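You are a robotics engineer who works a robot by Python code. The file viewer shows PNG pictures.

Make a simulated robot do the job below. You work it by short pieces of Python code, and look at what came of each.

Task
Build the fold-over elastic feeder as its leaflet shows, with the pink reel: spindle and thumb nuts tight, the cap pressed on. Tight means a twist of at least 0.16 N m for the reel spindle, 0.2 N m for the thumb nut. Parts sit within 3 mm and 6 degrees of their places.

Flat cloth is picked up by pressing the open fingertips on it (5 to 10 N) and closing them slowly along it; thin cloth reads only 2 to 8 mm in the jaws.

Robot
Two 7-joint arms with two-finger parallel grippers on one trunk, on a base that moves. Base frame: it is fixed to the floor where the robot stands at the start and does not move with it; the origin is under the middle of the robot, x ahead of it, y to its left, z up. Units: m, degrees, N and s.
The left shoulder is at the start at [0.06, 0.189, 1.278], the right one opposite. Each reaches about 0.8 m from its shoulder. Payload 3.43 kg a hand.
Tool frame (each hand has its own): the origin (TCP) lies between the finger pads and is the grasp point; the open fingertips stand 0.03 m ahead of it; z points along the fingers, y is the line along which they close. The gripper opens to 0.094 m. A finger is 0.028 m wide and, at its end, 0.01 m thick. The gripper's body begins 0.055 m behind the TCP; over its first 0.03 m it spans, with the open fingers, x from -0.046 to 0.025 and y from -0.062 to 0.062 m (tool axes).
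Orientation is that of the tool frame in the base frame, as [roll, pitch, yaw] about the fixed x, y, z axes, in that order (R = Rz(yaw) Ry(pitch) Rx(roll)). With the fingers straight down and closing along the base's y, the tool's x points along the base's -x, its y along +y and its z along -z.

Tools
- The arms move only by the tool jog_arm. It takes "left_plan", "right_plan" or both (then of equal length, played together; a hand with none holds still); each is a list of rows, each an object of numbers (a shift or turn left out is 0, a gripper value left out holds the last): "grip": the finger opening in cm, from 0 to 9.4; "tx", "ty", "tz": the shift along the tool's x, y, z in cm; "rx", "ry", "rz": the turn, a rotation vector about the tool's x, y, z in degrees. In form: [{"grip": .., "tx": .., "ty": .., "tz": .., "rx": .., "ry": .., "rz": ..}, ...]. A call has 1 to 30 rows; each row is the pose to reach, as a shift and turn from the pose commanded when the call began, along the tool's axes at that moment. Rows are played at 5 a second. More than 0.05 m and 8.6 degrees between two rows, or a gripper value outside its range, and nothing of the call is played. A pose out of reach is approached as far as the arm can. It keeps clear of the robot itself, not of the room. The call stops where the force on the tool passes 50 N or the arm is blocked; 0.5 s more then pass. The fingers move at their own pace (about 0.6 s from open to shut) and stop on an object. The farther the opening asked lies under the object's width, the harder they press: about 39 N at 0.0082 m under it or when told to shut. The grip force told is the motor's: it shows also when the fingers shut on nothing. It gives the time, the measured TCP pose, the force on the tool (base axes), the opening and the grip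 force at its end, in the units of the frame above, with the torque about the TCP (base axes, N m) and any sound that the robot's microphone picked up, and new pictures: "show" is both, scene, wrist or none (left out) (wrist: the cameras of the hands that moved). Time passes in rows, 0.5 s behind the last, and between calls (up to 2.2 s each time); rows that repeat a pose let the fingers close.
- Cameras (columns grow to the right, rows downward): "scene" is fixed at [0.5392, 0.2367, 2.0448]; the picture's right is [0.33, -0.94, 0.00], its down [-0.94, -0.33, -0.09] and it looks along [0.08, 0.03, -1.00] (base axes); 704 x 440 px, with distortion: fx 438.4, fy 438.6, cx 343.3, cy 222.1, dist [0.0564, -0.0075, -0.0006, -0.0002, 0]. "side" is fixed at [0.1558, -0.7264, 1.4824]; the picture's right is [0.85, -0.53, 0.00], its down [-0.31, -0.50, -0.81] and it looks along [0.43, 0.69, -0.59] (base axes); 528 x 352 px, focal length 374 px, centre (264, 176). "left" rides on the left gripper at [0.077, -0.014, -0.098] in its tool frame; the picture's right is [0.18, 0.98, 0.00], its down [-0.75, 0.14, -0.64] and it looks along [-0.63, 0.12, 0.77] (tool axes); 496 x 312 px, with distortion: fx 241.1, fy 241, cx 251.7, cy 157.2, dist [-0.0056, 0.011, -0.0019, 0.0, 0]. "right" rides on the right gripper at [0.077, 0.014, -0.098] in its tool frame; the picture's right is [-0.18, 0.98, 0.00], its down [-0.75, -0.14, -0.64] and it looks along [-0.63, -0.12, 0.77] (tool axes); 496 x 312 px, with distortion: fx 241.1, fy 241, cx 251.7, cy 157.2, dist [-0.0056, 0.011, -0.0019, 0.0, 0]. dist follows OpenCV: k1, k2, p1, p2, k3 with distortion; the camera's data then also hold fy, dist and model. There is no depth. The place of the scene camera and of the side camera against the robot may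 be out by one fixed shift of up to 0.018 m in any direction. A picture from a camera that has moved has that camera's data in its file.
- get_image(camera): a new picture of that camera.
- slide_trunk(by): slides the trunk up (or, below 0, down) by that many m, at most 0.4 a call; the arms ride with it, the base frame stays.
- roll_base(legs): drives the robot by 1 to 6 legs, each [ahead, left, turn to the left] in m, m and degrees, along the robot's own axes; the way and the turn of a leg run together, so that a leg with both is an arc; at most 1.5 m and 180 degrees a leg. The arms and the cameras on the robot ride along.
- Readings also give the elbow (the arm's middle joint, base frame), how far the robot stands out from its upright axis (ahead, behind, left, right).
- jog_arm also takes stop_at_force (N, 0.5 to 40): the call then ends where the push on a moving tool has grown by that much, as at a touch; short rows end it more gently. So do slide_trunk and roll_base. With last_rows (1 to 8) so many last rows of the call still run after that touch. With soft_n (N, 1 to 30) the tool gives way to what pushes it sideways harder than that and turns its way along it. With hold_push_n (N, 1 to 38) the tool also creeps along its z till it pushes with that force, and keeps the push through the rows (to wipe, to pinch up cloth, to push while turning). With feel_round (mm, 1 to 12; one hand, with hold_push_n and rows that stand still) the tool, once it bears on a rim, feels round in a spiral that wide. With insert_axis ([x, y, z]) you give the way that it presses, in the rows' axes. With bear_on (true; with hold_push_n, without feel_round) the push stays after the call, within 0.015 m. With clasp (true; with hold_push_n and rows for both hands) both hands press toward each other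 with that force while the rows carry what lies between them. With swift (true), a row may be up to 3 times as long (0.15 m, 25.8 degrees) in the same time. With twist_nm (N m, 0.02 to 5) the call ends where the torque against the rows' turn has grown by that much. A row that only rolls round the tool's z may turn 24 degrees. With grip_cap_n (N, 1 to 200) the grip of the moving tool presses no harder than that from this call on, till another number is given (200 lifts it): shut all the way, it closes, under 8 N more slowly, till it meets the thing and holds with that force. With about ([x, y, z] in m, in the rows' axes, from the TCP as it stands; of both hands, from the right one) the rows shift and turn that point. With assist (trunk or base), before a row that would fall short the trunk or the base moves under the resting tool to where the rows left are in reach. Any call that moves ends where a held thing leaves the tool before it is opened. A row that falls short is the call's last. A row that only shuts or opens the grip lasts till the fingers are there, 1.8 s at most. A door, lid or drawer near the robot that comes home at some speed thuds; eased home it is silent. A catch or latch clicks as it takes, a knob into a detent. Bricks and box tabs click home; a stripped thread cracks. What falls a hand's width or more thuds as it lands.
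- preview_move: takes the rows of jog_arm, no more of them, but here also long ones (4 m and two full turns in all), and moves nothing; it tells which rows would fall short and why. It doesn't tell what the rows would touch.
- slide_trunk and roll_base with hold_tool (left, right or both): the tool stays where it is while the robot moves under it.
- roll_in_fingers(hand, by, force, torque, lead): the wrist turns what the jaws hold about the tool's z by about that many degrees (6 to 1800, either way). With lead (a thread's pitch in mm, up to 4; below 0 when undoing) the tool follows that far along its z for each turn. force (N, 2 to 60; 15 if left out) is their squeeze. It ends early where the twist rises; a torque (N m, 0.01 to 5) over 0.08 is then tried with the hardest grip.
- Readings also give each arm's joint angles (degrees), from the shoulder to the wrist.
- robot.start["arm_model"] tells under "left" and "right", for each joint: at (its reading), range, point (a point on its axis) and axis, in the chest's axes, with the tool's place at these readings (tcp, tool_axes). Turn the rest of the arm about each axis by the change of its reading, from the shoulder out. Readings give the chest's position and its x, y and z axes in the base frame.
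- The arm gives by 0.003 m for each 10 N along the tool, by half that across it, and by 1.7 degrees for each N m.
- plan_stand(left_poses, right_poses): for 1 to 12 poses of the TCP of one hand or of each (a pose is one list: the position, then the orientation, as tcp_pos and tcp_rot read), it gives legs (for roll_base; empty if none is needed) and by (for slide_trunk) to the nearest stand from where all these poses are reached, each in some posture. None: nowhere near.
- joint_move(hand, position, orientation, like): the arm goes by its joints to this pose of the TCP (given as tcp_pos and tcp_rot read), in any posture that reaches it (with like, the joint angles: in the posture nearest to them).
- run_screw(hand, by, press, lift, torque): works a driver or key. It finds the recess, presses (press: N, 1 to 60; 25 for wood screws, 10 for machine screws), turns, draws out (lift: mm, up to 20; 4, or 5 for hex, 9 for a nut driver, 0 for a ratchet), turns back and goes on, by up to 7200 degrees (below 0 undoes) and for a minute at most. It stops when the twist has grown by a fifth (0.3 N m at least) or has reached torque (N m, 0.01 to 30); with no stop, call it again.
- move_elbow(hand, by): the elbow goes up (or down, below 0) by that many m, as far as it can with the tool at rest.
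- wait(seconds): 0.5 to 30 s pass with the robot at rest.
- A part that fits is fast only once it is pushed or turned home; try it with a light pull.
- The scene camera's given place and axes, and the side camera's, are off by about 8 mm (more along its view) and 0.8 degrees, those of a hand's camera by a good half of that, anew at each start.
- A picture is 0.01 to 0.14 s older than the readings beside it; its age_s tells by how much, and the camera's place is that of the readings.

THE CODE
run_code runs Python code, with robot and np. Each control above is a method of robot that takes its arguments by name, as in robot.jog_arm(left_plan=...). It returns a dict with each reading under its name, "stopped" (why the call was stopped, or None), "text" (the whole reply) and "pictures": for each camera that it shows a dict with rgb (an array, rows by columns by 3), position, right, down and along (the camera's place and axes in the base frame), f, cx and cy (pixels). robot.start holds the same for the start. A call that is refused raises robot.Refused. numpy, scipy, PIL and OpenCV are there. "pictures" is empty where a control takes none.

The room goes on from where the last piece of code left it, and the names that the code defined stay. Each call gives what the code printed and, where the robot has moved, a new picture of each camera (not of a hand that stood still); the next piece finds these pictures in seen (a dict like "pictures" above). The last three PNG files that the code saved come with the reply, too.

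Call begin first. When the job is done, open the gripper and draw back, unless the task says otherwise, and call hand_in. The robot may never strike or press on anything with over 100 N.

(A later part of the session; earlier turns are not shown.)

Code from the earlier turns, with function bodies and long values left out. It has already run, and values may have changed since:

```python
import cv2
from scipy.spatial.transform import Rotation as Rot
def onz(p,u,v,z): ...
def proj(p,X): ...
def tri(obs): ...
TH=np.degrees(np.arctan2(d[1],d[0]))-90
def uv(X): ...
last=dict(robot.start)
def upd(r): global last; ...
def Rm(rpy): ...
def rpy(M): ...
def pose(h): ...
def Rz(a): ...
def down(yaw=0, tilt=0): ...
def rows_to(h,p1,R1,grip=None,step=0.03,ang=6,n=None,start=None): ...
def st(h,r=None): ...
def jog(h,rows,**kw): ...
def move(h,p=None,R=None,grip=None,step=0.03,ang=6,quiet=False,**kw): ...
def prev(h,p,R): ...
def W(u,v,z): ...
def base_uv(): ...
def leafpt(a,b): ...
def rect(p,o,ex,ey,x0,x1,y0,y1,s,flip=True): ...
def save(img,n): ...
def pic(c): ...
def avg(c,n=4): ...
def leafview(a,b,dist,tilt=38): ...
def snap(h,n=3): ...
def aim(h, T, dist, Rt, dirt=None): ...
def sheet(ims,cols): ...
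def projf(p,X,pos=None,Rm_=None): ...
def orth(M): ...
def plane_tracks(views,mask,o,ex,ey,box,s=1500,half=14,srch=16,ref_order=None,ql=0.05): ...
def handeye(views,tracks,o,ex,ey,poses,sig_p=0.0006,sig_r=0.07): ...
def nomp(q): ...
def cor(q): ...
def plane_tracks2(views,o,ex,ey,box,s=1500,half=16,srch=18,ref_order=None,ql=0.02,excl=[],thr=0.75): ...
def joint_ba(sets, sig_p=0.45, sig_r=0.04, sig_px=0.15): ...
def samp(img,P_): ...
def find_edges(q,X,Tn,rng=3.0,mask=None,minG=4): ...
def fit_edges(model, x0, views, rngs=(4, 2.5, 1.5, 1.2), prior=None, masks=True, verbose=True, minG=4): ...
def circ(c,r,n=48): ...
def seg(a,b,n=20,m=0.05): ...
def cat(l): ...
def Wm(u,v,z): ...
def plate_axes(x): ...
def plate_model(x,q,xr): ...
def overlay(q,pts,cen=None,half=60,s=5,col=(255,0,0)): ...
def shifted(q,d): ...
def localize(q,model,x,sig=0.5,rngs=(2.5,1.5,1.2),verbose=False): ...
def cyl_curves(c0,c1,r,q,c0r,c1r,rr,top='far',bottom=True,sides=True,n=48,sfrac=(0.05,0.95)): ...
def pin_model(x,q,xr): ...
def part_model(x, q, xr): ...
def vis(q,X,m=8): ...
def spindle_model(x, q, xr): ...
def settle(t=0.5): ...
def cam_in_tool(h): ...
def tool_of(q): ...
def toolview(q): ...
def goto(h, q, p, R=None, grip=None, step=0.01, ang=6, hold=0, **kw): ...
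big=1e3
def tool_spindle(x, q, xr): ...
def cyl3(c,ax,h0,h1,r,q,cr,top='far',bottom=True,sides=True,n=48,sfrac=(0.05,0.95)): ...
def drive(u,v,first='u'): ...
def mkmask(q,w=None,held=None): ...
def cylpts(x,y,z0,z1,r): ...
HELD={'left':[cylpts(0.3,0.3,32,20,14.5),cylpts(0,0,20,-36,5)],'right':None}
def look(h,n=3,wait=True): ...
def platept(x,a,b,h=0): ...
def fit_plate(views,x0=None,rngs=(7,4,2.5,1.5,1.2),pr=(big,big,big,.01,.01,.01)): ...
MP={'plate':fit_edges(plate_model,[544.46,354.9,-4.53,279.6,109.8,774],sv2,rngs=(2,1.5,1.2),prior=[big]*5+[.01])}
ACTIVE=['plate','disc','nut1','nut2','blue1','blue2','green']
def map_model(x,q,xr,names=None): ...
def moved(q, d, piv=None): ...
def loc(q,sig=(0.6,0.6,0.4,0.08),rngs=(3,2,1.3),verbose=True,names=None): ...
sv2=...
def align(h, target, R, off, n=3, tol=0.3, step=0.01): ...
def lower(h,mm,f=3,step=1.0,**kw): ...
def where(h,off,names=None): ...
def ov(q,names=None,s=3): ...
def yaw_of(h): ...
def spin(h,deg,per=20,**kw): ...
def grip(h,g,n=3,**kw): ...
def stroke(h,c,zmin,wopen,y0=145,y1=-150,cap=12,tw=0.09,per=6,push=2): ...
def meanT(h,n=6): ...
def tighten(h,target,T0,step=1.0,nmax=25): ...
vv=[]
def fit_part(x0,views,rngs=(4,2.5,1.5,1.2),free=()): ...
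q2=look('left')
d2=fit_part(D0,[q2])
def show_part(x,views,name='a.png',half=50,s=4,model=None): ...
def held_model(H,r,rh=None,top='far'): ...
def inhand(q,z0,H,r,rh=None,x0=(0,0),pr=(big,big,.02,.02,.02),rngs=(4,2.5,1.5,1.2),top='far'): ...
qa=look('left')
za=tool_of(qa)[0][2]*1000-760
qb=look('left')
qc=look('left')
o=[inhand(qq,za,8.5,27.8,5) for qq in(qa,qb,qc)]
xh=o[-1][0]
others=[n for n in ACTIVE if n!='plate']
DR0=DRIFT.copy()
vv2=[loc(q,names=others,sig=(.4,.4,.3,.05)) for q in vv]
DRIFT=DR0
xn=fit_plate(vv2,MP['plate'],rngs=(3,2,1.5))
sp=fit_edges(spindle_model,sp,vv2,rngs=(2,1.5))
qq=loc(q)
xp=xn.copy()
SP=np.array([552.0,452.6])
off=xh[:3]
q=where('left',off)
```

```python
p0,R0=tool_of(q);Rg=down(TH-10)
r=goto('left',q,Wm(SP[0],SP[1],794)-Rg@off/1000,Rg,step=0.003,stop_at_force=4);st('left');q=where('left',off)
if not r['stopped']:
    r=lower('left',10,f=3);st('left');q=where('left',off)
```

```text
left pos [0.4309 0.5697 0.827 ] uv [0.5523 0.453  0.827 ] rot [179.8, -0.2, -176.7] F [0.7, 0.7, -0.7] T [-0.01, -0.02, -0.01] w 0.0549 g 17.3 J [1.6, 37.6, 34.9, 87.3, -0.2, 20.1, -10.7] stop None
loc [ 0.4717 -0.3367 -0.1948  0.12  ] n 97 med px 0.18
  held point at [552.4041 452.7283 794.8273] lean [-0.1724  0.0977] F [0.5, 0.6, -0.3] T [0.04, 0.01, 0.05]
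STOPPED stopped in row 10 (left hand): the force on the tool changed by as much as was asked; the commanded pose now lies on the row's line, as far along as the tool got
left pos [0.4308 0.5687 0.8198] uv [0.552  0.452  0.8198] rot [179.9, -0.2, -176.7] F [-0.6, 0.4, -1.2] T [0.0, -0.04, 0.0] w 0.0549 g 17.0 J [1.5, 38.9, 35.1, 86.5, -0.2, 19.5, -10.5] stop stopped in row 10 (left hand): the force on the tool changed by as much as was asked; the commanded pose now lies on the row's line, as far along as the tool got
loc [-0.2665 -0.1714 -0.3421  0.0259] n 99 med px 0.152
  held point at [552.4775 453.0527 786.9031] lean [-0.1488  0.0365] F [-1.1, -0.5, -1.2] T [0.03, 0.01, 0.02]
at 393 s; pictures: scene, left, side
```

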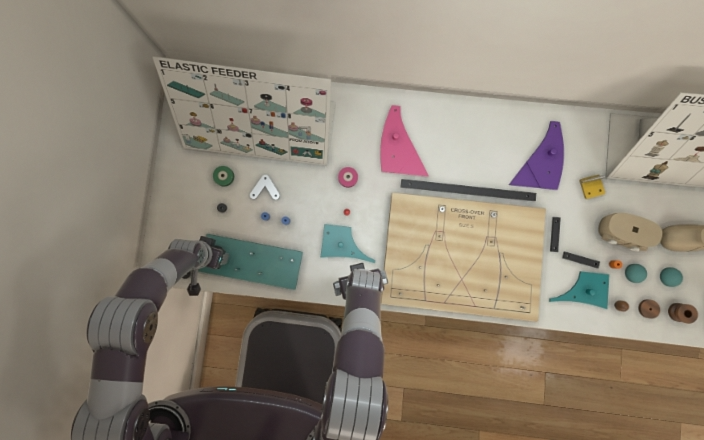

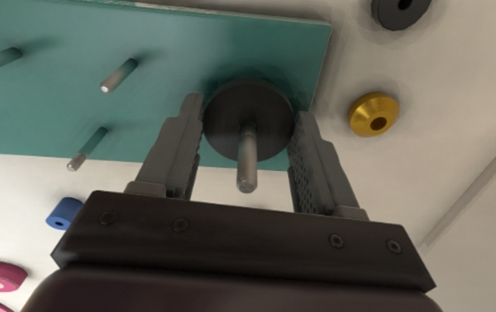

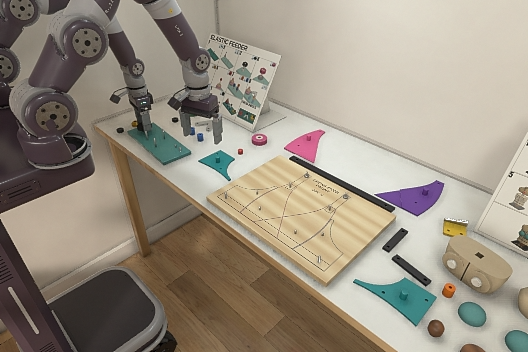

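```python
grip('left',7.5,3);HELD['left']=None
r=jog('left',[dict(tz=-1.5*i) for i in range(1,8)]);st('left')
q=loc(look('left'))
dk=fit_edges(part_model,[552,452.6,787.6,796,27.8],[q],rngs=(3,2,1.5),prior=[.3,.3,big,big,.05])
r=move('left',W(0.55,0.42,0.94),down(TH))
r=drive(0.23,-0.02,first='v')
PK=np.array([817.2,106.4,760,778,29.0])
r=move('left',W(0.79,0.10,0.88),down(TH-10),grip=9.4);qa=look('left')
pk=fit_part(PK,[qa],rngs=(6,4,2.5,1.5));show_part(pk,[qa],half=70)
```

```text
left pos [0.4317 0.5696 0.9248] uv [0.5531 0.4527 0.9248] rot [179.9, -0.3, -176.7] F [-0.4, -0.2, 0.2] T [0.01, -0.03, -0.03] w 0.0751 g 0.0 J [1.5, 24.1, 30.3, 94.2, -0.1, 31.5, -10.7] stop None
loc [ 0.2552 -0.1323  0.4323  0.1855] n 173 med px 0.105
fit [551.861  453.2068 789.2532 797.8814  27.8105] n [58] med px 0.081
left pos [0.4362 0.5372 0.9408] uv [0.5498 0.4201 0.9408] rot [-179.8, 0.3, -166.3] F [-0.6, 0.2, -0.8] T [-0.01, -0.04, 0.0] w 0.0751 g 0.0 J [-3.2, 21.8, 29.6, 95.4, 0.3, 32.8, 4.1] stop None
  err mm [ 0.1852 -0.1079 -0.8   ] deg [ 0.12  0.34 -0.16]
base (array([ 0.2299, -0.0232]), 12.9) None [0.49, 0.264, 0.258, 0.268]
left pos [0.6254 0.2934 0.9401] uv [0.6767 0.1388 0.9401] rot [-179.8, 0.4, -166.1] F [-0.2, 0.2, -0.3] T [0.0, -0.01, -0.01] w 0.0751 g 0.1 J [-3.2, 21.7, 29.7, 95.5, 0.4, 32.7, 4.0] stop None
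right pos [ 0.6925 -0.0734  0.9496] uv [ 0.6561 -0.2335  0.9496] rot [179.6, -0.2, -146.4] F [0.4, -0.1, 0.1] T [-0.02, -0.02, -0.01] w 0.0935 g 0.0 J [2.6, 40.0, -10.9, 122.9, 0.5, 28.0, -23.8] stop None
left pos [0.7451 0.2809 0.8801] uv [0.7902 0.0987 0.8801] rot [179.9, -0.2, -176.5] F [-0.1, 0.3, -0.2] T [0.02, -0.01, 0.03] w 0.0942 g 0.1 J [-6.9, 51.1, 19.5, 64.7, -0.1, 44.7, -2.4] stop None
  err mm [-0.4672  1.2737 -0.1   ] deg [-0.09 -0.21  0.04]
fit [817.5453 106.032  760.0029 777.9966  28.9979] n [68] med px 0.096
at 403 s; pictures: scene, right, left, side, a.png
```

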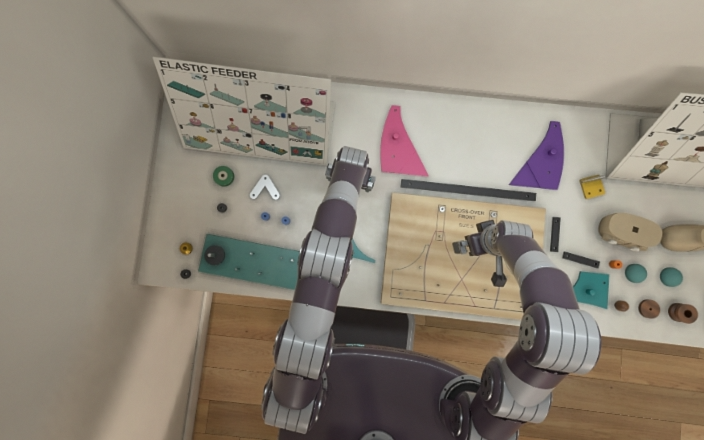

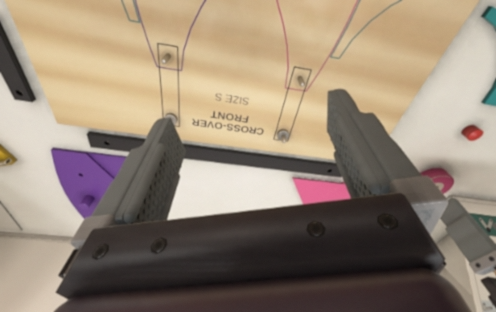

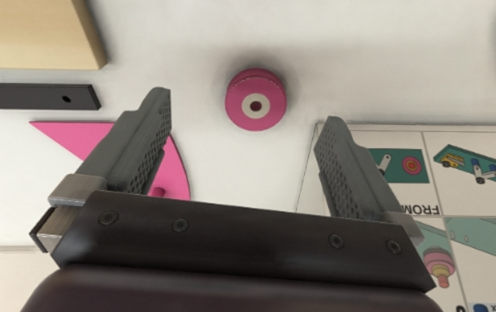

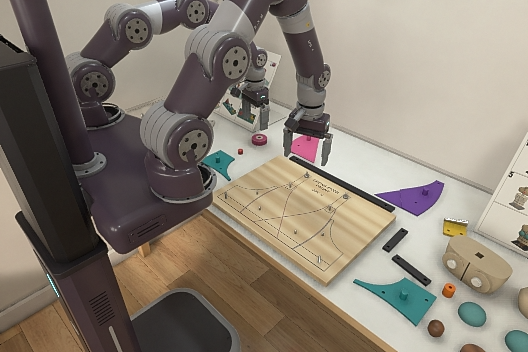

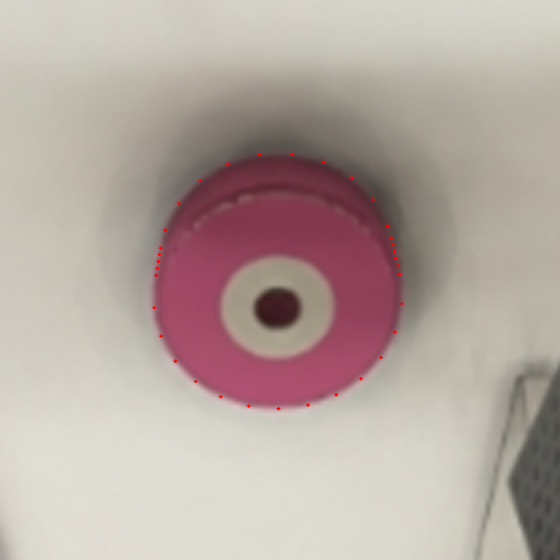

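```python
def pick(h,x,q,R,zg,wopen,cap=20,zmid=None,rh=None,lift=0.10,f=5):
    H=x[3]-760
    r=goto(h,q,Wm(x[0],x[1],zmid or x[3]+30+12),R,grip=wopen,step=0.015,stop_at_force=8,hold=1)
    if r['stopped']:return
    q2=look(h);x2=fit_part(x,[q2]);print('tool',uv(tool_of(q2)[0]))
    if np.hypot(*(x2-x)[:2])>4: print('MISFIT');show_part(x2,[q2]);return
    r=goto(h,q2,Wm(x2[0],x2[1],zg),R,stop_at_force=f,hold=1);st(h)
    if r['stopped']:return
    qa=look(h);za=tool_of(qa)[0][2]*1000-760;print('table at',za)
    grip(h,x[4]*0.2+0.6,2);grip(h,0,5,grip_cap_n=cap);st(h);qb=look(h)
    n=int(np.ceil((lift*100-1.6)/1.5))
    r=jog(h,[dict(tz=-0.4*i) for i in range(1,5)]+[dict(tz=-1.6-1.5*i) for i in range(1,n+1)]);st(h)
    qc=look(h)
    return za,[qa,qb,qc]
za,qs=pick('left',pk,qa,down(TH-10),793.5,7.6)
o=[inhand(qq,za,18,29,5.3) for qq in qs];save(sheet([a[1] for a in o],3),'a.png');xh=o[-1][0]
```

```text
fit [817.7533 106.324  760.0065 777.9878  28.8687] n [68] med px 0.176
tool [0.8188 0.107  0.8183]
left pos [0.7696 0.2944 0.7955] uv [0.8171 0.106  0.7955] rot [179.8, -0.3, -176.5] F [0.2, -0.5, 0.2] T [0.01, 0.02, 0.02] w 0.0763 g 0.1 J [-5.8, 69.8, 15.4, 49.8, -0.3, 45.1, -3.3] stop None
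table at 35.90176555290361
left pos [0.7691 0.2947 0.7953] uv [0.8167 0.1065 0.7953] rot [179.9, -0.1, -176.4] F [0.0, -0.7, 0.1] T [0.0, -0.02, -0.01] w 0.0564 g 18.4 J [-5.7, 69.6, 15.6, 50.1, -0.2, 44.7, -3.5] stop None
left pos [0.7698 0.2934 0.9001] uv [0.8171 0.105  0.9001] rot [179.9, -0.1, -176.4] F [0.0, 0.1, -0.2] T [-0.01, 0.02, -0.03] w 0.0564 g 18.8 J [-5.9, 55.1, 15.1, 58.0, -0.1, 51.8, -3.3] stop None
fit [-1.2304 -0.4925 35.8815  0.0023  0.0042] n [88] med px 0.231
fit [-1.9676  0.5307 35.8895  0.002   0.0039] n [66] med px 0.298
fit [-2.0144  0.4769 35.8942  0.0012  0.0054] n [65] med px 0.253
at 416 s; pictures: scene, left, side, a.png
```

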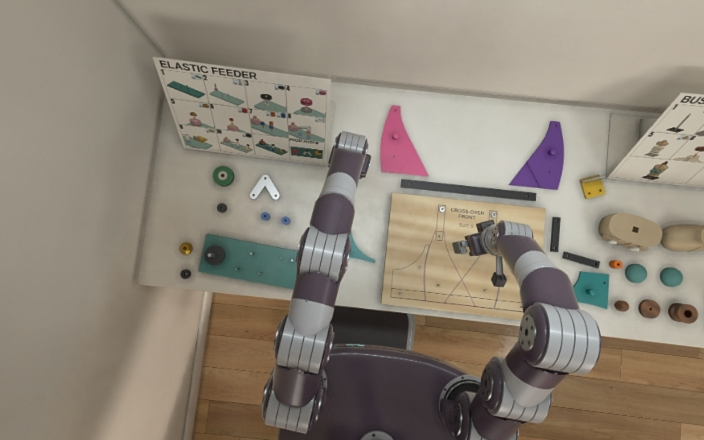

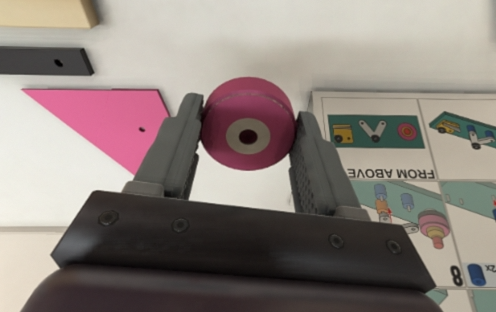

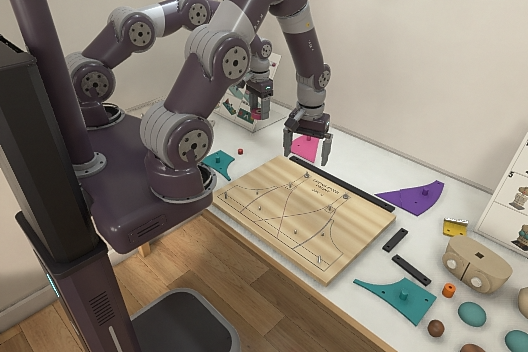

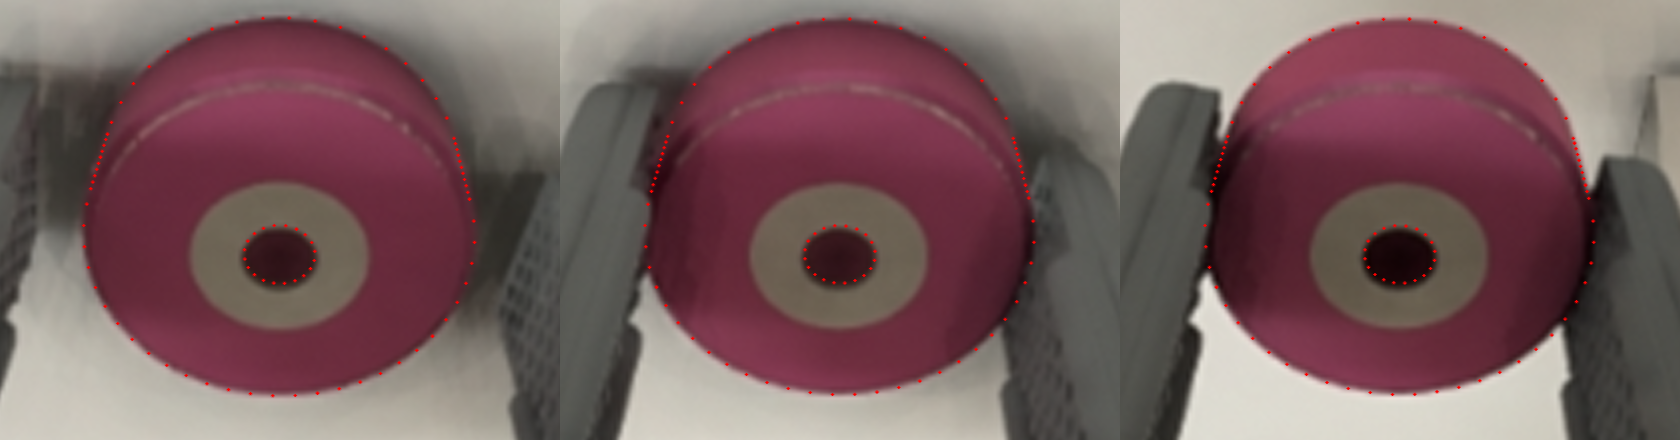

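```python
off=np.array([-1.8,0.45,35.5]);HELD['left']=[cylpts(off[0],off[1],36,17,29.5)]
def redrift(views):
    global DRIFT
    ds=[loc(q,sig=(4,4,.5,.4),rngs=(7,4,2.5,1.5))['d'] for q in views];DRIFT=np.mean(ds,0);print('DRIFT',DRIFT)
r=move('left',W(0.60,0.36,0.92),down(TH+5));v1=look('left')
r=move('left',W(0.56,0.42,0.92),down(TH+30));v2=look('left')
r=move('left',W(0.54,0.45,0.91),down(TH-10));v3=look('left')
redrift([v1,v2,v3]);save(ov(loc(v3)),'a.png')
```

```text
left pos [0.4978 0.4942 0.9204] uv [0.5997 0.3639 0.9204] rot [-179.9, -0.2, -161.5] F [-0.7, 0.3, 0.1] T [-0.02, 0.02, -0.01] w 0.0564 g 19.0 J [33.6, 21.0, 33.0, 97.8, -0.1, 28.2, -27.8] stop None
  err mm [ 1.2427 -3.7345 -0.4   ] deg [ 0.16 -0.16  0.04]
left pos [0.445  0.5376 0.9202] uv [0.5585 0.4185 0.9202] rot [-179.7, 0.2, -136.5] F [0.3, 0.0, -0.4] T [0.0, 0.02, -0.01] w 0.0564 g 19.6 J [44.6, 21.2, 33.0, 97.5, 0.8, 28.0, -14.8] stop None
  err mm [ 1.1073  1.8333 -0.2   ] deg [0.08 0.35 0.04]
left pos [0.4207 0.5633 0.9106] uv [0.5409 0.4492 0.9106] rot [179.7, -0.5, -176.4] F [-0.3, -0.4, 0.0] T [0.01, 0.0, 0.02] w 0.0564 g 18.8 J [49.3, 24.1, 32.7, 94.9, -1.1, 28.3, -57.5] stop None
  err mm [-1.0604  0.6172 -0.6   ] deg [-0.27 -0.52 -0.06]
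loc [ 0.6259  0.0048 -0.5776  0.0233] n 134 med px 0.124
loc [ 0.0277  0.1844 -0.5141 -0.0244] n 254 med px 0.079
loc [ 0.9451 -0.4756 -0.5647  0.0985] n 147 med px 0.158
DRIFT [ 0.5329 -0.0955 -0.5521  0.0325]
loc [ 0.9128 -0.4555 -0.5721  0.08  ] n 147 med px 0.151
at 424 s; pictures: scene, left, side, a.png
```

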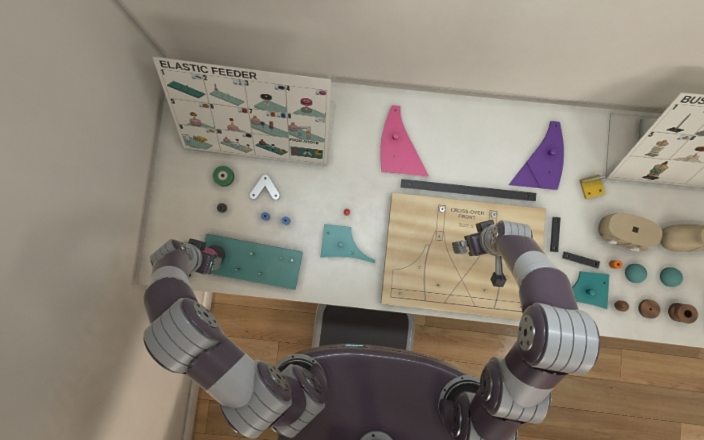

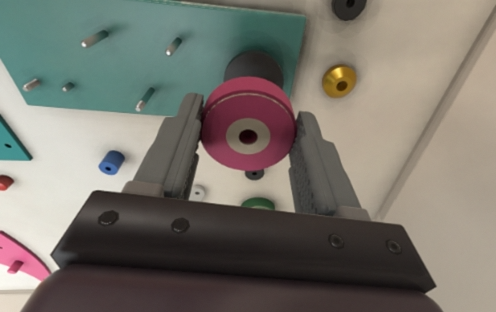

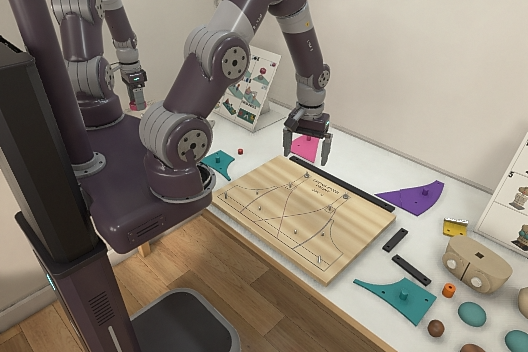

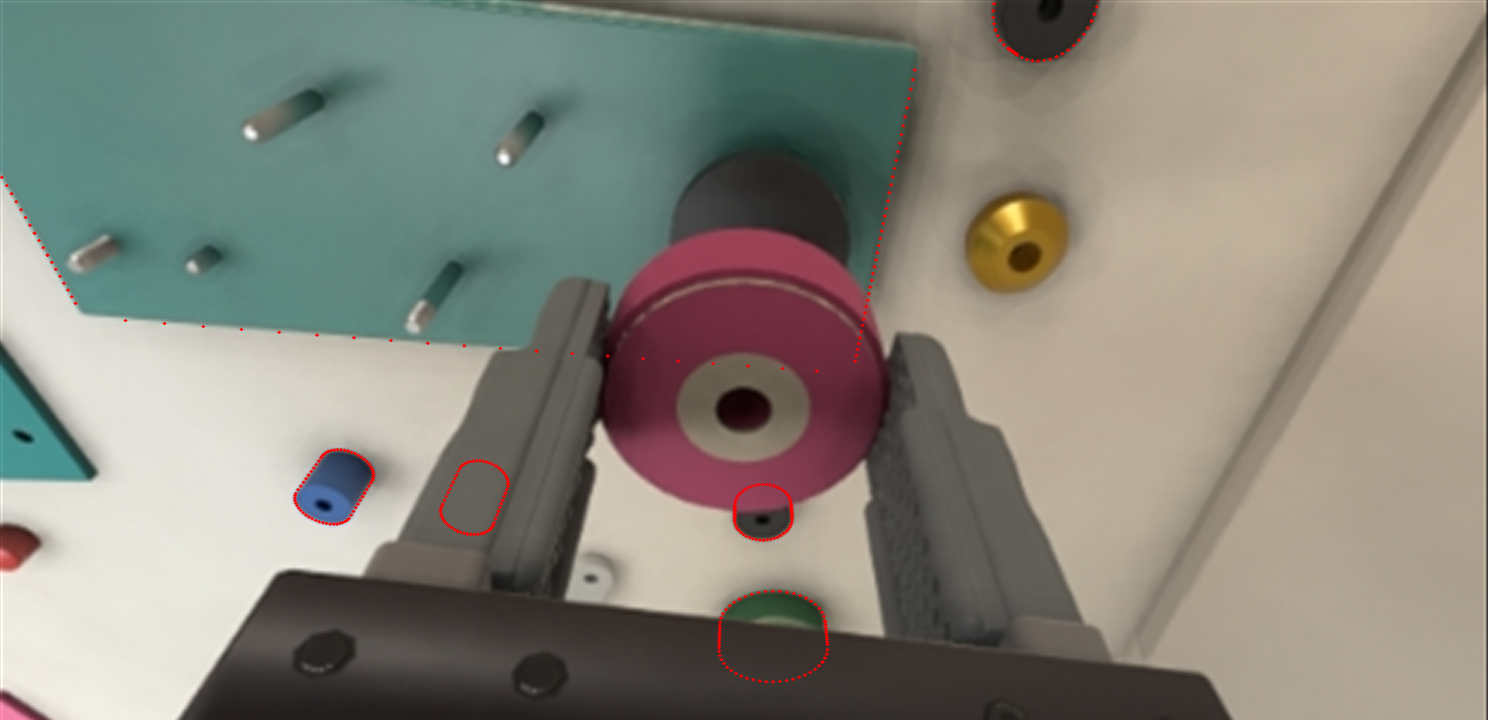

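```python
Rg=down(TH-10)
q=align('left',Wm(SP[0],SP[1],848),Rg,off,n=4)
r=lower('left',16,f=3);st('left');q=where('left',off)
if not r['stopped']:
    r=goto('left',q,Wm(SP[0],SP[1],803)-Rg@off/1000,Rg,step=0.002,stop_at_force=4);st('left');q=where('left',off)
    if not r['stopped']:
        r=lower('left',11,f=3);st('left');q=where('left',off)
```

```text
loc [ 0.8696 -0.4635 -0.5729  0.0936] n 147 med px 0.164
  off by (uv mm) [  8.7049   3.8849 -26.5815] deg [-0.2178 -0.6353 -0.2561]
loc [ 0.9613 -0.2509 -0.6667  0.1515] n 145 med px 0.183
  off by (uv mm) [-0.1654  0.5321  0.5896] deg [0.1238 0.3733 0.2114]
loc [ 0.2466 -0.476  -0.3993  0.1845] n 150 med px 0.171
  off by (uv mm) [ 0.058  -0.204  -0.1507] deg [ 0.3466 -0.0857 -0.2862]
loc [ 1.3284  0.3471 -1.1228  0.1886] n 145 med px 0.185
  off by (uv mm) [-0.0169  0.2363 -0.0886] deg [-0.1791  0.0916  0.2095]
STOPPED stopped in row 10 (left hand): the force on the tool changed by as much as was asked; the commanded pose now lies on the row's line, as far along as the tool got
left pos [0.4281 0.5681 0.8743] uv [0.5492 0.4521 0.8743] rot [179.8, 0.2, -176.9] F [0.3, 1.1, -0.2] T [0.01, -0.01, 0.0] w 0.0564 g 18.7 J [49.0, 29.9, 33.9, 91.1, 0.2, 24.7, -58.8] stop stopped in row 10 (left hand): the force on the tool changed by as much as was asked; the commanded pose now lies on the row's line, as far along as the tool got
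loc [ 1.4917  0.3051 -0.243   0.1644] n 153 med px 0.181
  held point at [552.6142 452.5235 839.1871] lean [0.1495 0.2008] F [0.7, 0.7, 0.0] T [0.03, -0.02, 0.01]
at 431 s; pictures: scene, left, side
```

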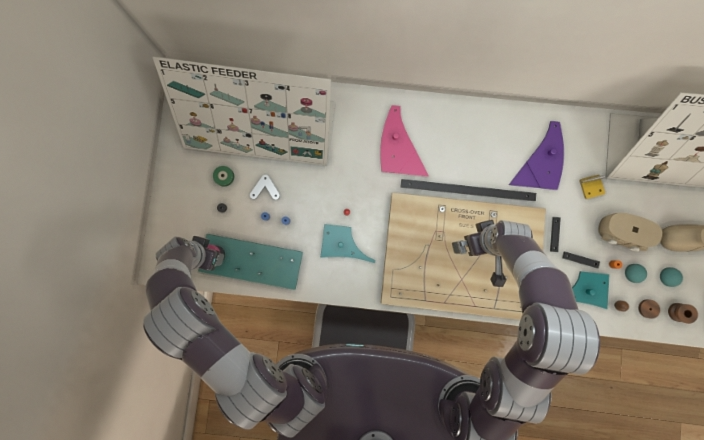

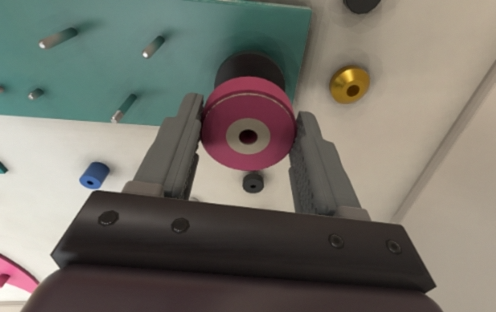

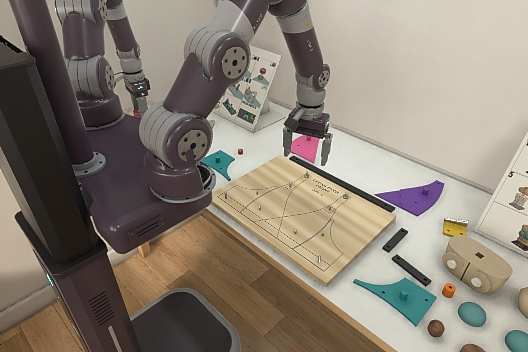

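```python
def creep(h,mm,step=1.5,fz=5,fl=1.5,gain=0.08):
    # step down, giving way to side forces (gain mm per N)
    z0=pose(h)[0][2];cor_=np.zeros(3)
    for i in range(int(np.ceil(mm/step))):
        r=jog(h,[dict(tx=cor_[0]/10,ty=cor_[1]/10,tz=step/10)]*3);F=np.array(last[h+'_wrist_force'])
        print('  z',last[h+'_tcp_pos'][2],'uv',uv(pose(h)[0])[:2]*1000,'F',F,'T',last[h+'_torque'])
        Fl=np.array([F[0],F[1],0]);cor_=pose(h)[1].T@Fl*gain if np.linalg.norm(Fl)>fl else np.zeros(3)
        if F[2]>fz or np.linalg.norm(F)>12:break
creep('left',7.5);q=where('left',off)
```

```text
z 0.8751 uv [549.4692 452.3307] F [1.7 0.8 0.6] T [-0.01, -0.08, 0.02]
  z 0.8727 uv [551.5001 453.0759] F [ 1.6 -0.4  0.8] T [-0.01, -0.07, 0.01]
  z 0.8711 uv [550.3335 453.3569] F [ 2.8 -0.1  1.3] T [-0.02, -0.06, 0.01]
  z 0.8705 uv [550.7763 452.6331] F [ 1.8 -1.3  0.6] T [-0.03, -0.08, 0.0]
  z 0.8696 uv [550.2164 452.8708] F [ 0.5 -1.4  1.6] T [0.01, -0.03, -0.03]
loc [ 0.5855  0.2574 -0.9776  0.2072] n 162 med px 0.211
  held point at [552.7357 453.5794 832.7678] lean [0.212  0.1067] F [1.2, -0.2, 0.6] T [-0.02, -0.05, -0.02]
at 435 s; pictures: scene, left, side
```

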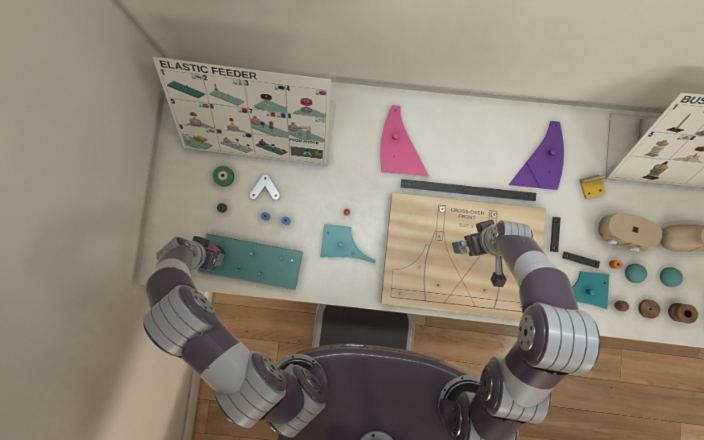

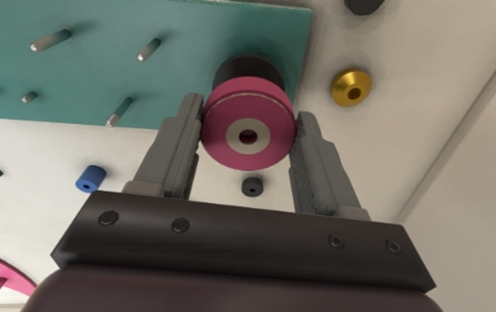

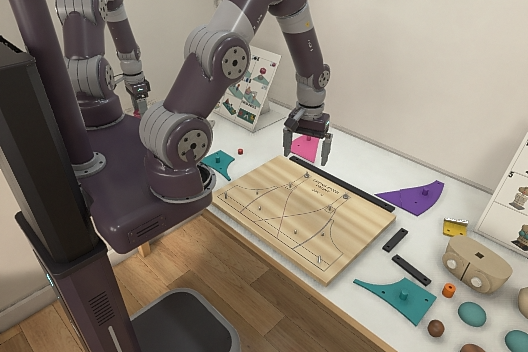

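```python
creep('left',30,step=3,fl=1.2,gain=0.12);q=where('left',off)
creep('left',10,step=1.0,fz=3.5,fl=1.2,gain=0.12);q=where('left',off)
```

```text
z 0.8659 uv [552.116  454.7791] F [ 1.6 -1.5  0.9] T [-0.06, -0.04, -0.01]
  z 0.8622 uv [551.6406 453.6592] F [0.3 0.5 0. ] T [-0.02, -0.03, 0.01]
  z 0.8578 uv [551.0339 453.7025] F [ 0.8 -0.2  0. ] T [-0.04, -0.01, 0.0]
  z 0.8561 uv [550.5045 453.2128] F [ 0.3  0.4 -0.2] T [0.0, 0.0, 0.0]
  z 0.8536 uv [551.2914 454.7719] F [-0.1 -0.4 -0.3] T [0.02, -0.01, 0.0]
  z 0.8497 uv [550.2795 453.987 ] F [ 0.4  0.  -0.1] T [-0.02, -0.05, 0.01]
  z 0.8463 uv [551.3688 454.239 ] F [-0.1  0.6 -0.1] T [0.01, 0.01, -0.02]
  z 0.8444 uv [550.337  452.9446] F [-0.1 -0.6 -0.6] T [0.01, -0.01, 0.01]
  z 0.8432 uv [551.1688 452.1271] F [ 1.3 -1.5  0.6] T [0.0, -0.03, -0.02]
  z 0.8391 uv [551.0914 452.6601] F [0.8 0.4 0. ] T [0.0, 0.0, 0.01]
loc [ 0.6227 -0.681  -0.5929  0.1058] n 109 med px 0.157
  held point at [552.7495 453.0629 803.1506] lean [0.1437 0.262 ] F [0.0, 0.0, 0.1] T [0.01, 0.02, -0.04]
  z 0.8376 uv [549.6835 452.7934] F [ 0.2 -0.2 -0.9] T [0.0, -0.05, -0.01]
  z 0.8359 uv [550.9474 452.489 ] F [ 0.1 -0.2 -0.2] T [0.01, -0.02, 0.04]
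  z 0.8359 uv [550.9474 452.489 ] F [ 0.2 -0.3 -0.5] T [-0.04, 0.01, 0.03]
  z 0.8343 uv [551.2049 453.5585] F [ 0.7  0.1 -0.3] T [-0.01, -0.01, -0.01]
  z 0.8325 uv [550.6323 452.462 ] F [ 0.7 -1.1 -0.1] T [-0.04, -0.05, -0.01]
  z 0.832 uv [550.6593 452.147 ] F [ 0.1  0.4 -0.4] T [0.01, 0.02, -0.01]
  z 0.8319 uv [550.7331 452.0263] F [-0.4  0.4  2.2] T [0.02, 0.07, -0.02]
  z 0.8314 uv [551.7485 452.3989] F [-1.7  0.7  3.9] T [0.03, 0.1, 0.02]
loc [ 0.5112  0.1366 -0.5161  0.1136] n 92 med px 0.145
  held point at [553.2768 452.5694 795.8276] lean [0.034  0.2487] F [-0.9, -1.0, 2.5] T [0.04, 0.08, 0.02]
at 449 s; pictures: scene, left, side
```

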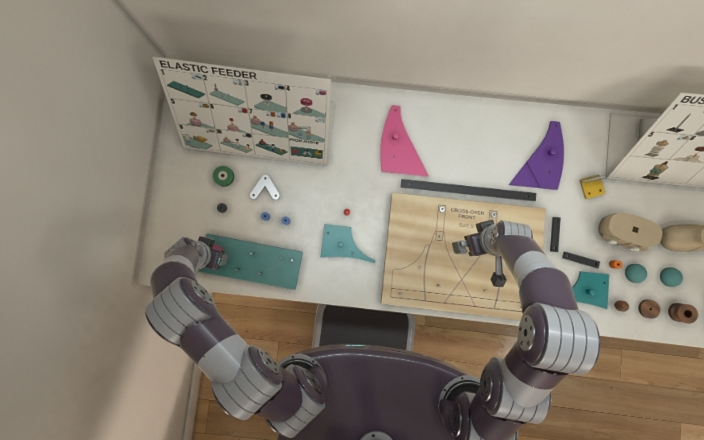

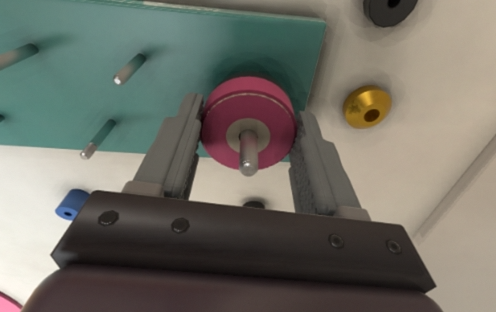

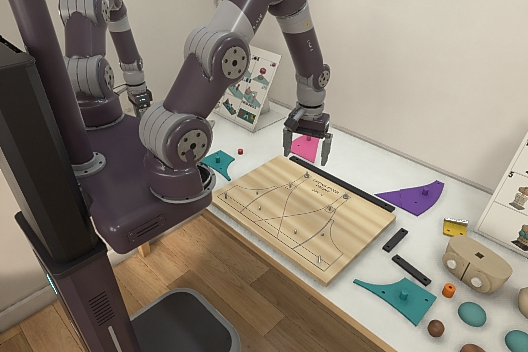

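```python
r=jog('left',[dict(tz=-0.08)]*2);grip('left',7.6,3);HELD['left']=None
r=jog('left',[dict(tz=-1.5*i) for i in range(1,6)]);st('left')
cv_=[]
for u,v,z,yaw in [(0.56,0.50,0.905,70),(0.56,0.52,0.905,30),(0.54,0.54,0.90,-5)]:
    r=move('left',W(u,v,z),down(TH+yaw),grip=7.0,ang=8);cv_.append(loc(look('left')))
def cone_model(x,q,xr):
    # u,v,z0,z1,r,z2,r2,rh
    o=cyl_curves(Wm(x[0],x[1],x[2]),Wm(x[0],x[1],x[3]),x[4]/1000,q,Wm(xr[0],xr[1],xr[2]),Wm(xr[0],xr[1],xr[3]),xr[4]/1000,top='far')
    o.append(circ(Wm(x[0],x[1],x[5]),x[7]/1000,24)[:2])
    return cat(o)
o=[(q,)+tuple(projf(q,Wm(560,545,770))[0]) for q in cv_]
cn=fit_edges(cone_model,[560.5,545.5,760,766,17,774,9,5.5],cv_+[sv2[i] for i in(0,2,4,5)],rngs=(5,3,2,1.5),prior=[big,big,.05,big,big,big,.01,big])
show_part(cn,cv_+[sv2[5]],half=35,s=6,model=cone_model)
rl=fit_edges(part_model,[552,452.6,796,814,29],cv_,rngs=(3,2,1.5))
```

```text
left pos [0.4297 0.5702 0.9074] uv [0.5513 0.4538 0.9074] rot [179.7, 0.1, -176.9] F [-0.2, 0.2, -0.3] T [0.04, 0.03, 0.02] w 0.0764 g 0.1 J [48.9, 25.8, 32.2, 92.9, -0.1, 28.8, -58.4] stop None
left pos [0.4268 0.6164 0.9042] uv [0.5592 0.4993 0.9042] rot [-180.0, -0.2, -96.1] F [-1.0, 0.5, 0.1] T [-0.01, -0.02, 0.03] w 0.0704 g 0.0 J [52.2, 33.3, 28.4, 83.7, 0.1, 34.7, 18.8] stop None
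  err mm [0.5779 0.81   0.8   ] deg [ 0.2  -0.02 -0.36]
loc [ 0.5113 -0.0714 -0.5504  0.1614] n 219 med px 0.1
left pos [0.4241 0.6359 0.9051] uv [0.5612 0.5189 0.9051] rot [179.7, 0.0, -136.7] F [0.8, 0.5, 0.1] T [0.01, 0.02, -0.01] w 0.0704 g 0.0 J [53.7, 36.0, 26.8, 80.0, -0.3, 37.0, -23.0] stop None
  err mm [-1.4044  0.7541 -0.1   ] deg [-0.22 -0.21  0.24]
loc [ 0.3394  0.0971 -0.8638  0.1663] n 152 med px 0.167
left pos [0.3971 0.6533 0.8999] uv [0.539  0.5422 0.8999] rot [-179.5, 0.3, -171.2] F [-0.1, 0.6, 0.0] T [-0.01, -0.03, -0.03] w 0.0704 g 0.0 J [57.8, 37.9, 26.3, 78.2, 0.7, 37.8, -62.4] stop None
  err mm [ 1.469  -1.8841  0.1   ] deg [ 0.45  0.37 -0.26]
loc [-0.0451 -0.5764 -1.3764  0.0975] n 172 med px 0.139
fit [562.0026 544.2494 759.9546 768.8168  16.8111 775.9396   9.       5.3479] n [91, 90, 92, 92, 92, 92, 92] med px 0.101
fit [552.1952 452.4457 798.1499 814.9067  29.0083] n [28, 36, 44] med px 0.114
at 459 s; pictures: scene, left, side, a.png
```

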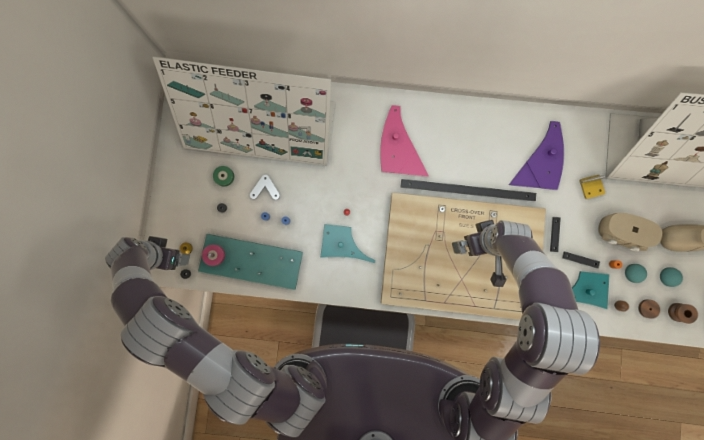

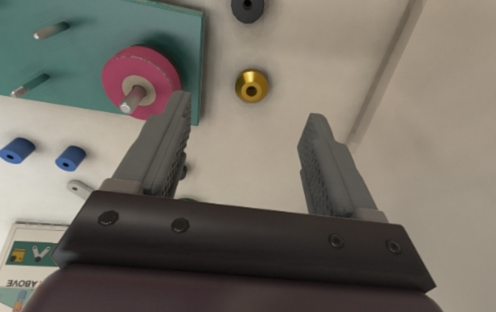

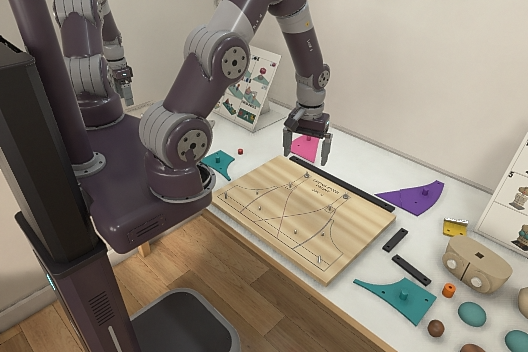

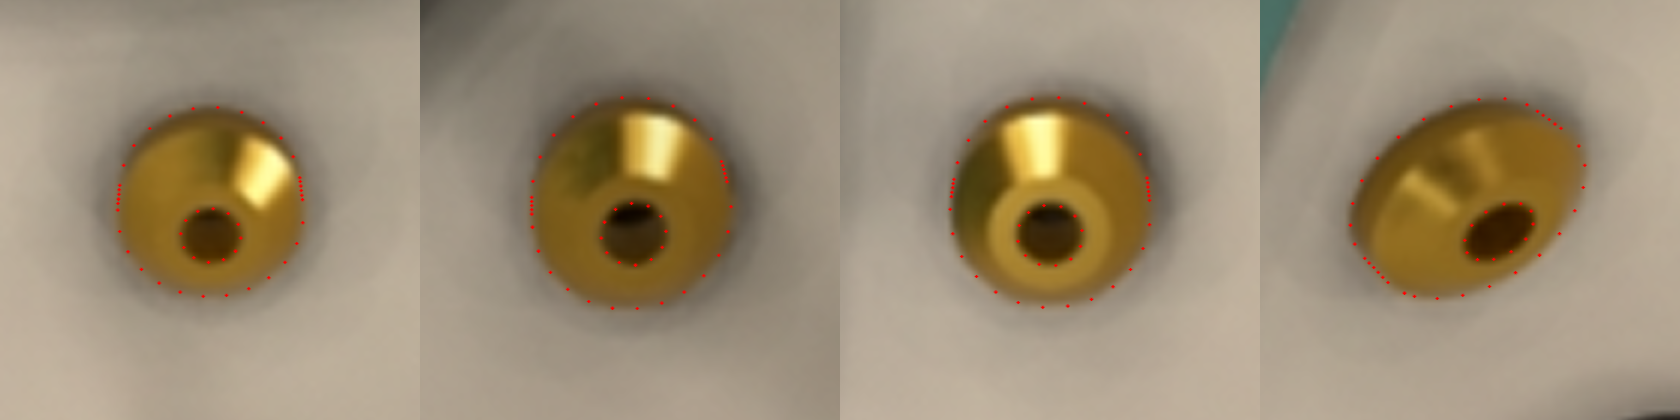

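```python
def pick2(h,x,model,q,R,zg,wopen,wpart,zmid,cap=20,lift=0.10,f=5,useloc=True):
    L_=(lambda q:loc(q)) if useloc else (lambda q:q)
    pr=[big,big]+[.02]*(len(x)-2)
    r=goto(h,q,Wm(x[0],x[1],zmid),R,grip=wopen,step=0.015,stop_at_force=8,hold=1)
    if r['stopped']:return
    q2=L_(look(h));x2=fit_edges(model,x,[q2],rngs=(4,2.5,1.5,1.2),prior=pr);print('tool',uv(tool_of(q2)[0]))
    if np.hypot(*(x2-x)[:2])>4: print('MISFIT');show_part(x2,[q2],model=model);return
    r=goto(h,q2,Wm(x2[0],x2[1],zg),R,step=0.005,stop_at_force=f,hold=1);st(h)
    qa=L_(look(h));p0,R0=tool_of(qa);x3=fit_edges(model,x,[qa],rngs=(3,1.5,1.2),prior=pr);e=R0.T@(Wm(x3[0],x3[1],760)-p0)*1000;print('part in tool',e)
    if abs(e[0])>0.8 or abs(e[1])>1.0 or p0[2]*1000>zg+0.8:
        r=goto(h,qa,Wm(x3[0],x3[1],min(zg,p0[2]*1000) if not r['stopped'] else p0[2]*1000+0.5),R,step=0.005,stop_at_force=f,hold=1)
        qa=L_(look(h));p0,R0=tool_of(qa);x3=fit_edges(model,x,[qa],rngs=(3,1.5,1.2),prior=pr);e=R0.T@(Wm(x3[0],x3[1],760)-p0)*1000;print('part in tool',e)
    grip(h,wpart+0.6,2);grip(h,0,5,grip_cap_n=cap);st(h);qb=look(h)
    n=int(np.ceil((lift*100-1.6)/1.5))
    r=jog(h,[dict(tz=-0.4*i) for i in range(1,5)]+[dict(tz=-1.6-1.5*i) for i in range(1,n+1)]);st(h)
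    qc=look(h)
    return e,[qa,qb,qc]
FL=np.diag([-1.,1,-1])
def inhand2(q,model,x,z0,x0=(0,0),rngs=(3,2,1.5,1.2),yb=0.002):
    # put the tool upright at the origin of the map, the table z0 mm below it
    t,Rr=cam_in_tool(q['hand']);Rt=down(TH);p=np.array([0,0,(760+z0)/1000]);tq=dict(q);tq['position']=p+Rt@t;tq['right'],tq['down'],tq['along']=(Rt@Rr).T
    m=np.zeros((312,496),np.uint8);b_=q['w']/2-yb;zt=(z0-(x[3]-760))/1000
    cv2.fillConvexPoly(m,cv2.convexHull(projf(toolview(q),np.array([(a,b,zt) for a in(-.045,.04) for b in(-b_,b_)]+[(0.04,b,z0/1000) for b in(-b_,b_)])).astype(np.int32)),255)
    tq['mask']=np.maximum(m,mkmask(q,w=q['w']))
    xx=np.array(x,float);xx[:2]=(-x0[0],x0[1]);xx=fit_edges(model,xx,[tq],rngs=rngs,prior=[big,big]+[.02]*(len(x)-2))
    return np.array([-xx[0],xx[1],z0]),overlay(tq,model(xx,tq,xx)[0],half=(55,45),s=5)
e,qs=pick2('left',cn,cone_model,cv_[-1],down(TH-5),790.8,4.6,3.36,822,lift=0.11)
o=[inhand2(qq,cone_model,cn,e[2]) for qq in qs];save(sheet([a[1] for a in o],3),'a.png');off=o[-1][0];print(off)
```

```text
loc [ 0.189  -0.093  -0.7566  0.0475] n 53 med px 0.097
fit [561.7888 544.5184 759.9513 768.8225  16.814  775.9384   9.       5.371 ] n [91] med px 0.139
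tool [0.5616 0.5458 0.8224]
left pos [0.4181 0.6605 0.7916] uv [0.5611 0.5443 0.7916] rot [179.8, 0.0, -171.8] F [0.1, 0.0, 1.2] T [0.01, -0.04, -0.03] w 0.0466 g 0.1 J [55.3, 55.4, 27.0, 66.6, 0.0, 30.7, -59.9] stop None
loc [ 1.3792 -0.8795 -0.8675  0.1449] n 29 med px 0.14
fit [561.6312 544.1083 759.9569 768.8158  16.847  775.9416   9.       5.4605] n [87] med px 0.144
part in tool [ 0.492   1.2977 30.8012]
loc [ 0.3849 -0.5261 -0.7151  0.1101] n 24 med px 0.131
fit [561.5605 544.0266 759.9577 768.8166  16.8355 775.9396   9.       5.4563] n [92] med px 0.157
part in tool [ 0.136  -0.394  30.2749]
left pos [0.4181 0.6618 0.791 ] uv [0.5614 0.5455 0.791 ] rot [-179.8, -0.2, -171.3] F [-0.1, 0.3, 0.3] T [-0.01, -0.03, 0.02] w 0.0333 g 18.6 J [55.5, 55.8, 26.6, 66.1, 0.1, 31.5, -59.7] stop None
left pos [0.4188 0.6623 0.9121] uv [0.5622 0.5458 0.9121] rot [-179.8, -0.2, -171.3] F [-0.2, -0.7, -0.7] T [0.02, 0.0, 0.01] w 0.0333 g 18.9 J [55.5, 39.4, 24.1, 74.8, 0.1, 41.8, -59.7] stop None
fit [ -0.1115  -0.3683 759.9569 768.819   16.8503 775.9383   9.       5.449 ] n [92] med px 0.148
fit [  0.0374  -0.0147 759.9589 768.8097  16.7885 775.9406   9.       5.3949] n [64] med px 0.135
fit [  0.1881  -0.0276 759.9571 768.8134  16.7247 775.9383   9.       5.3673] n [64] med px 0.095
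[-0.1881 -0.0276 30.2749]
at 473 s; pictures: scene, left, side, a.png
```

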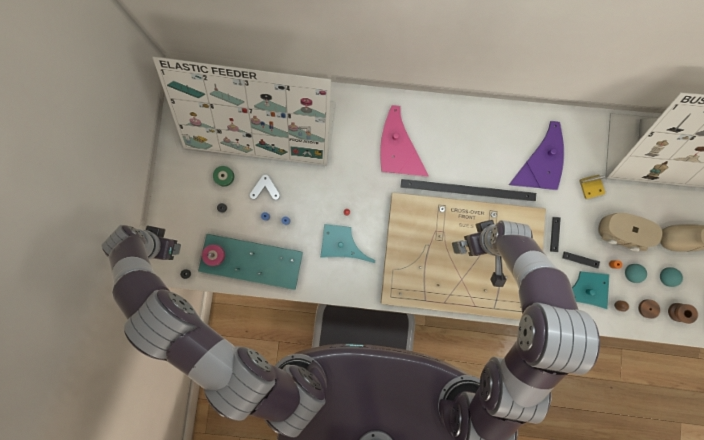

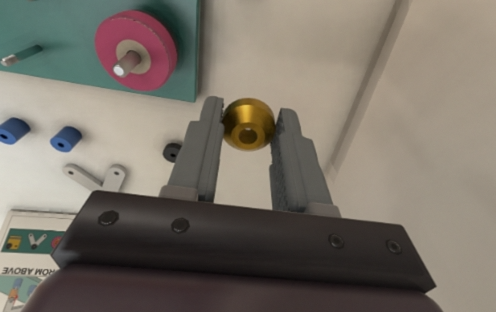

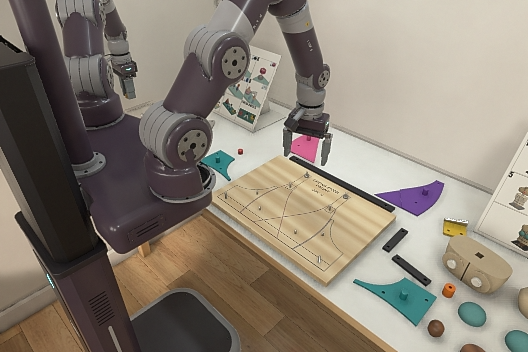

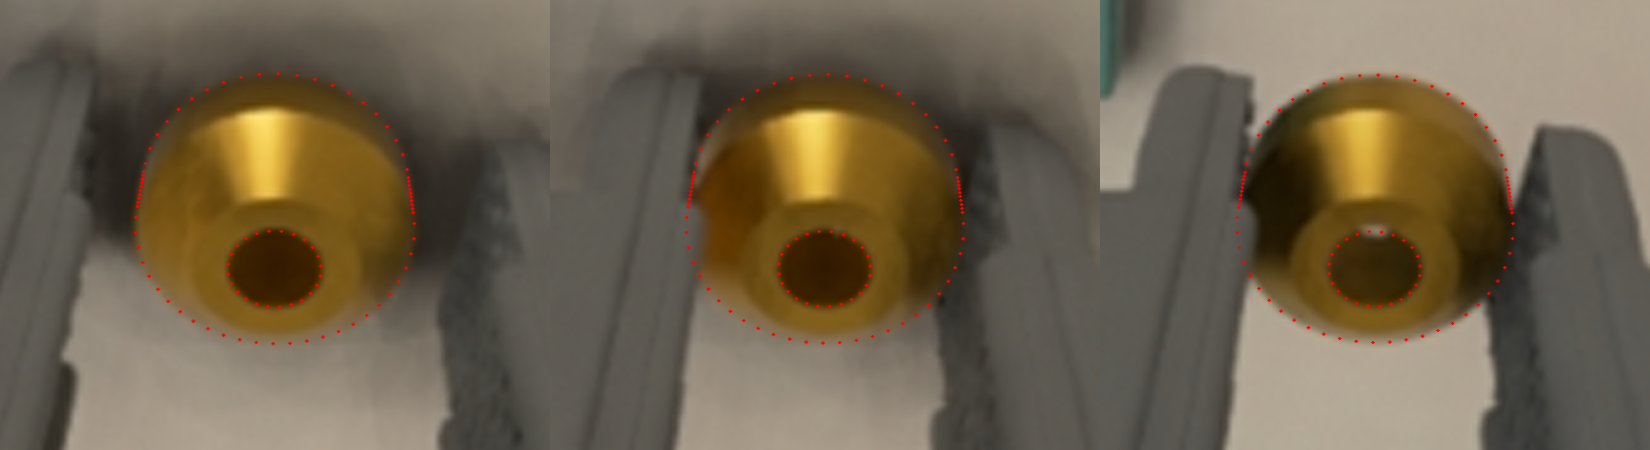

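```python
HELD['left']=[cylpts(0,0,30.5,21,17),cylpts(0,0,21,14,11)]
def refit_plate(views):
    global DRIFT,xp
    DR0=DRIFT.copy();DRIFT=np.zeros(4);oth=[n for n in ACTIVE if n not in('plate','reel')]
    v2=[loc(q,names=oth,sig=(.5,.5,.3,.05),verbose=False) for q in views];DRIFT=DR0
    xn=fit_plate(v2,MP['plate'],rngs=(3,2,1.5));print('plate change',(xn-MP['plate'])[:3],'stud',uv(platept(xn,0,98))*1000);return xn,v2
qn=loc(qs[-1]);xn,v2=refit_plate(cv_+[qn])
def rod_model(x,q,xr):
    return cat(cyl_curves(Wm(x[0],x[1],x[2]),Wm(x[0],x[1],x[3]),x[4]/1000,q,Wm(xr[0],xr[1],xr[2]),Wm(xr[0],xr[1],xr[3]),xr[4]/1000,top='far',bottom=False,n=16,sfrac=(0.15,0.9)))
rod=fit_edges(rod_model,[552,452.6,816,843,4.9],v2,rngs=(2.5,1.5,1.2),prior=[big,big,.01,big,big])
show_part(rod,v2,half=30,s=6,model=rod_model)
```

```text
loc [ 0.2417 -1.0974 -0.4558  0.0091] n 125 med px 0.107
fit [544.5991 354.9166  -4.4541 279.8742 109.7911 774.0008] n [45, 43, 9, 13] med px 0.145
plate change [-0.3066 -0.005  -0.2088] stud [552.2098 452.6206 774.0008]
fit [552.1629 452.7048 816.     842.4108   4.9645] n [26, 26, 28, 28] med px 0.224
at 473 s; pictures: a.png
```

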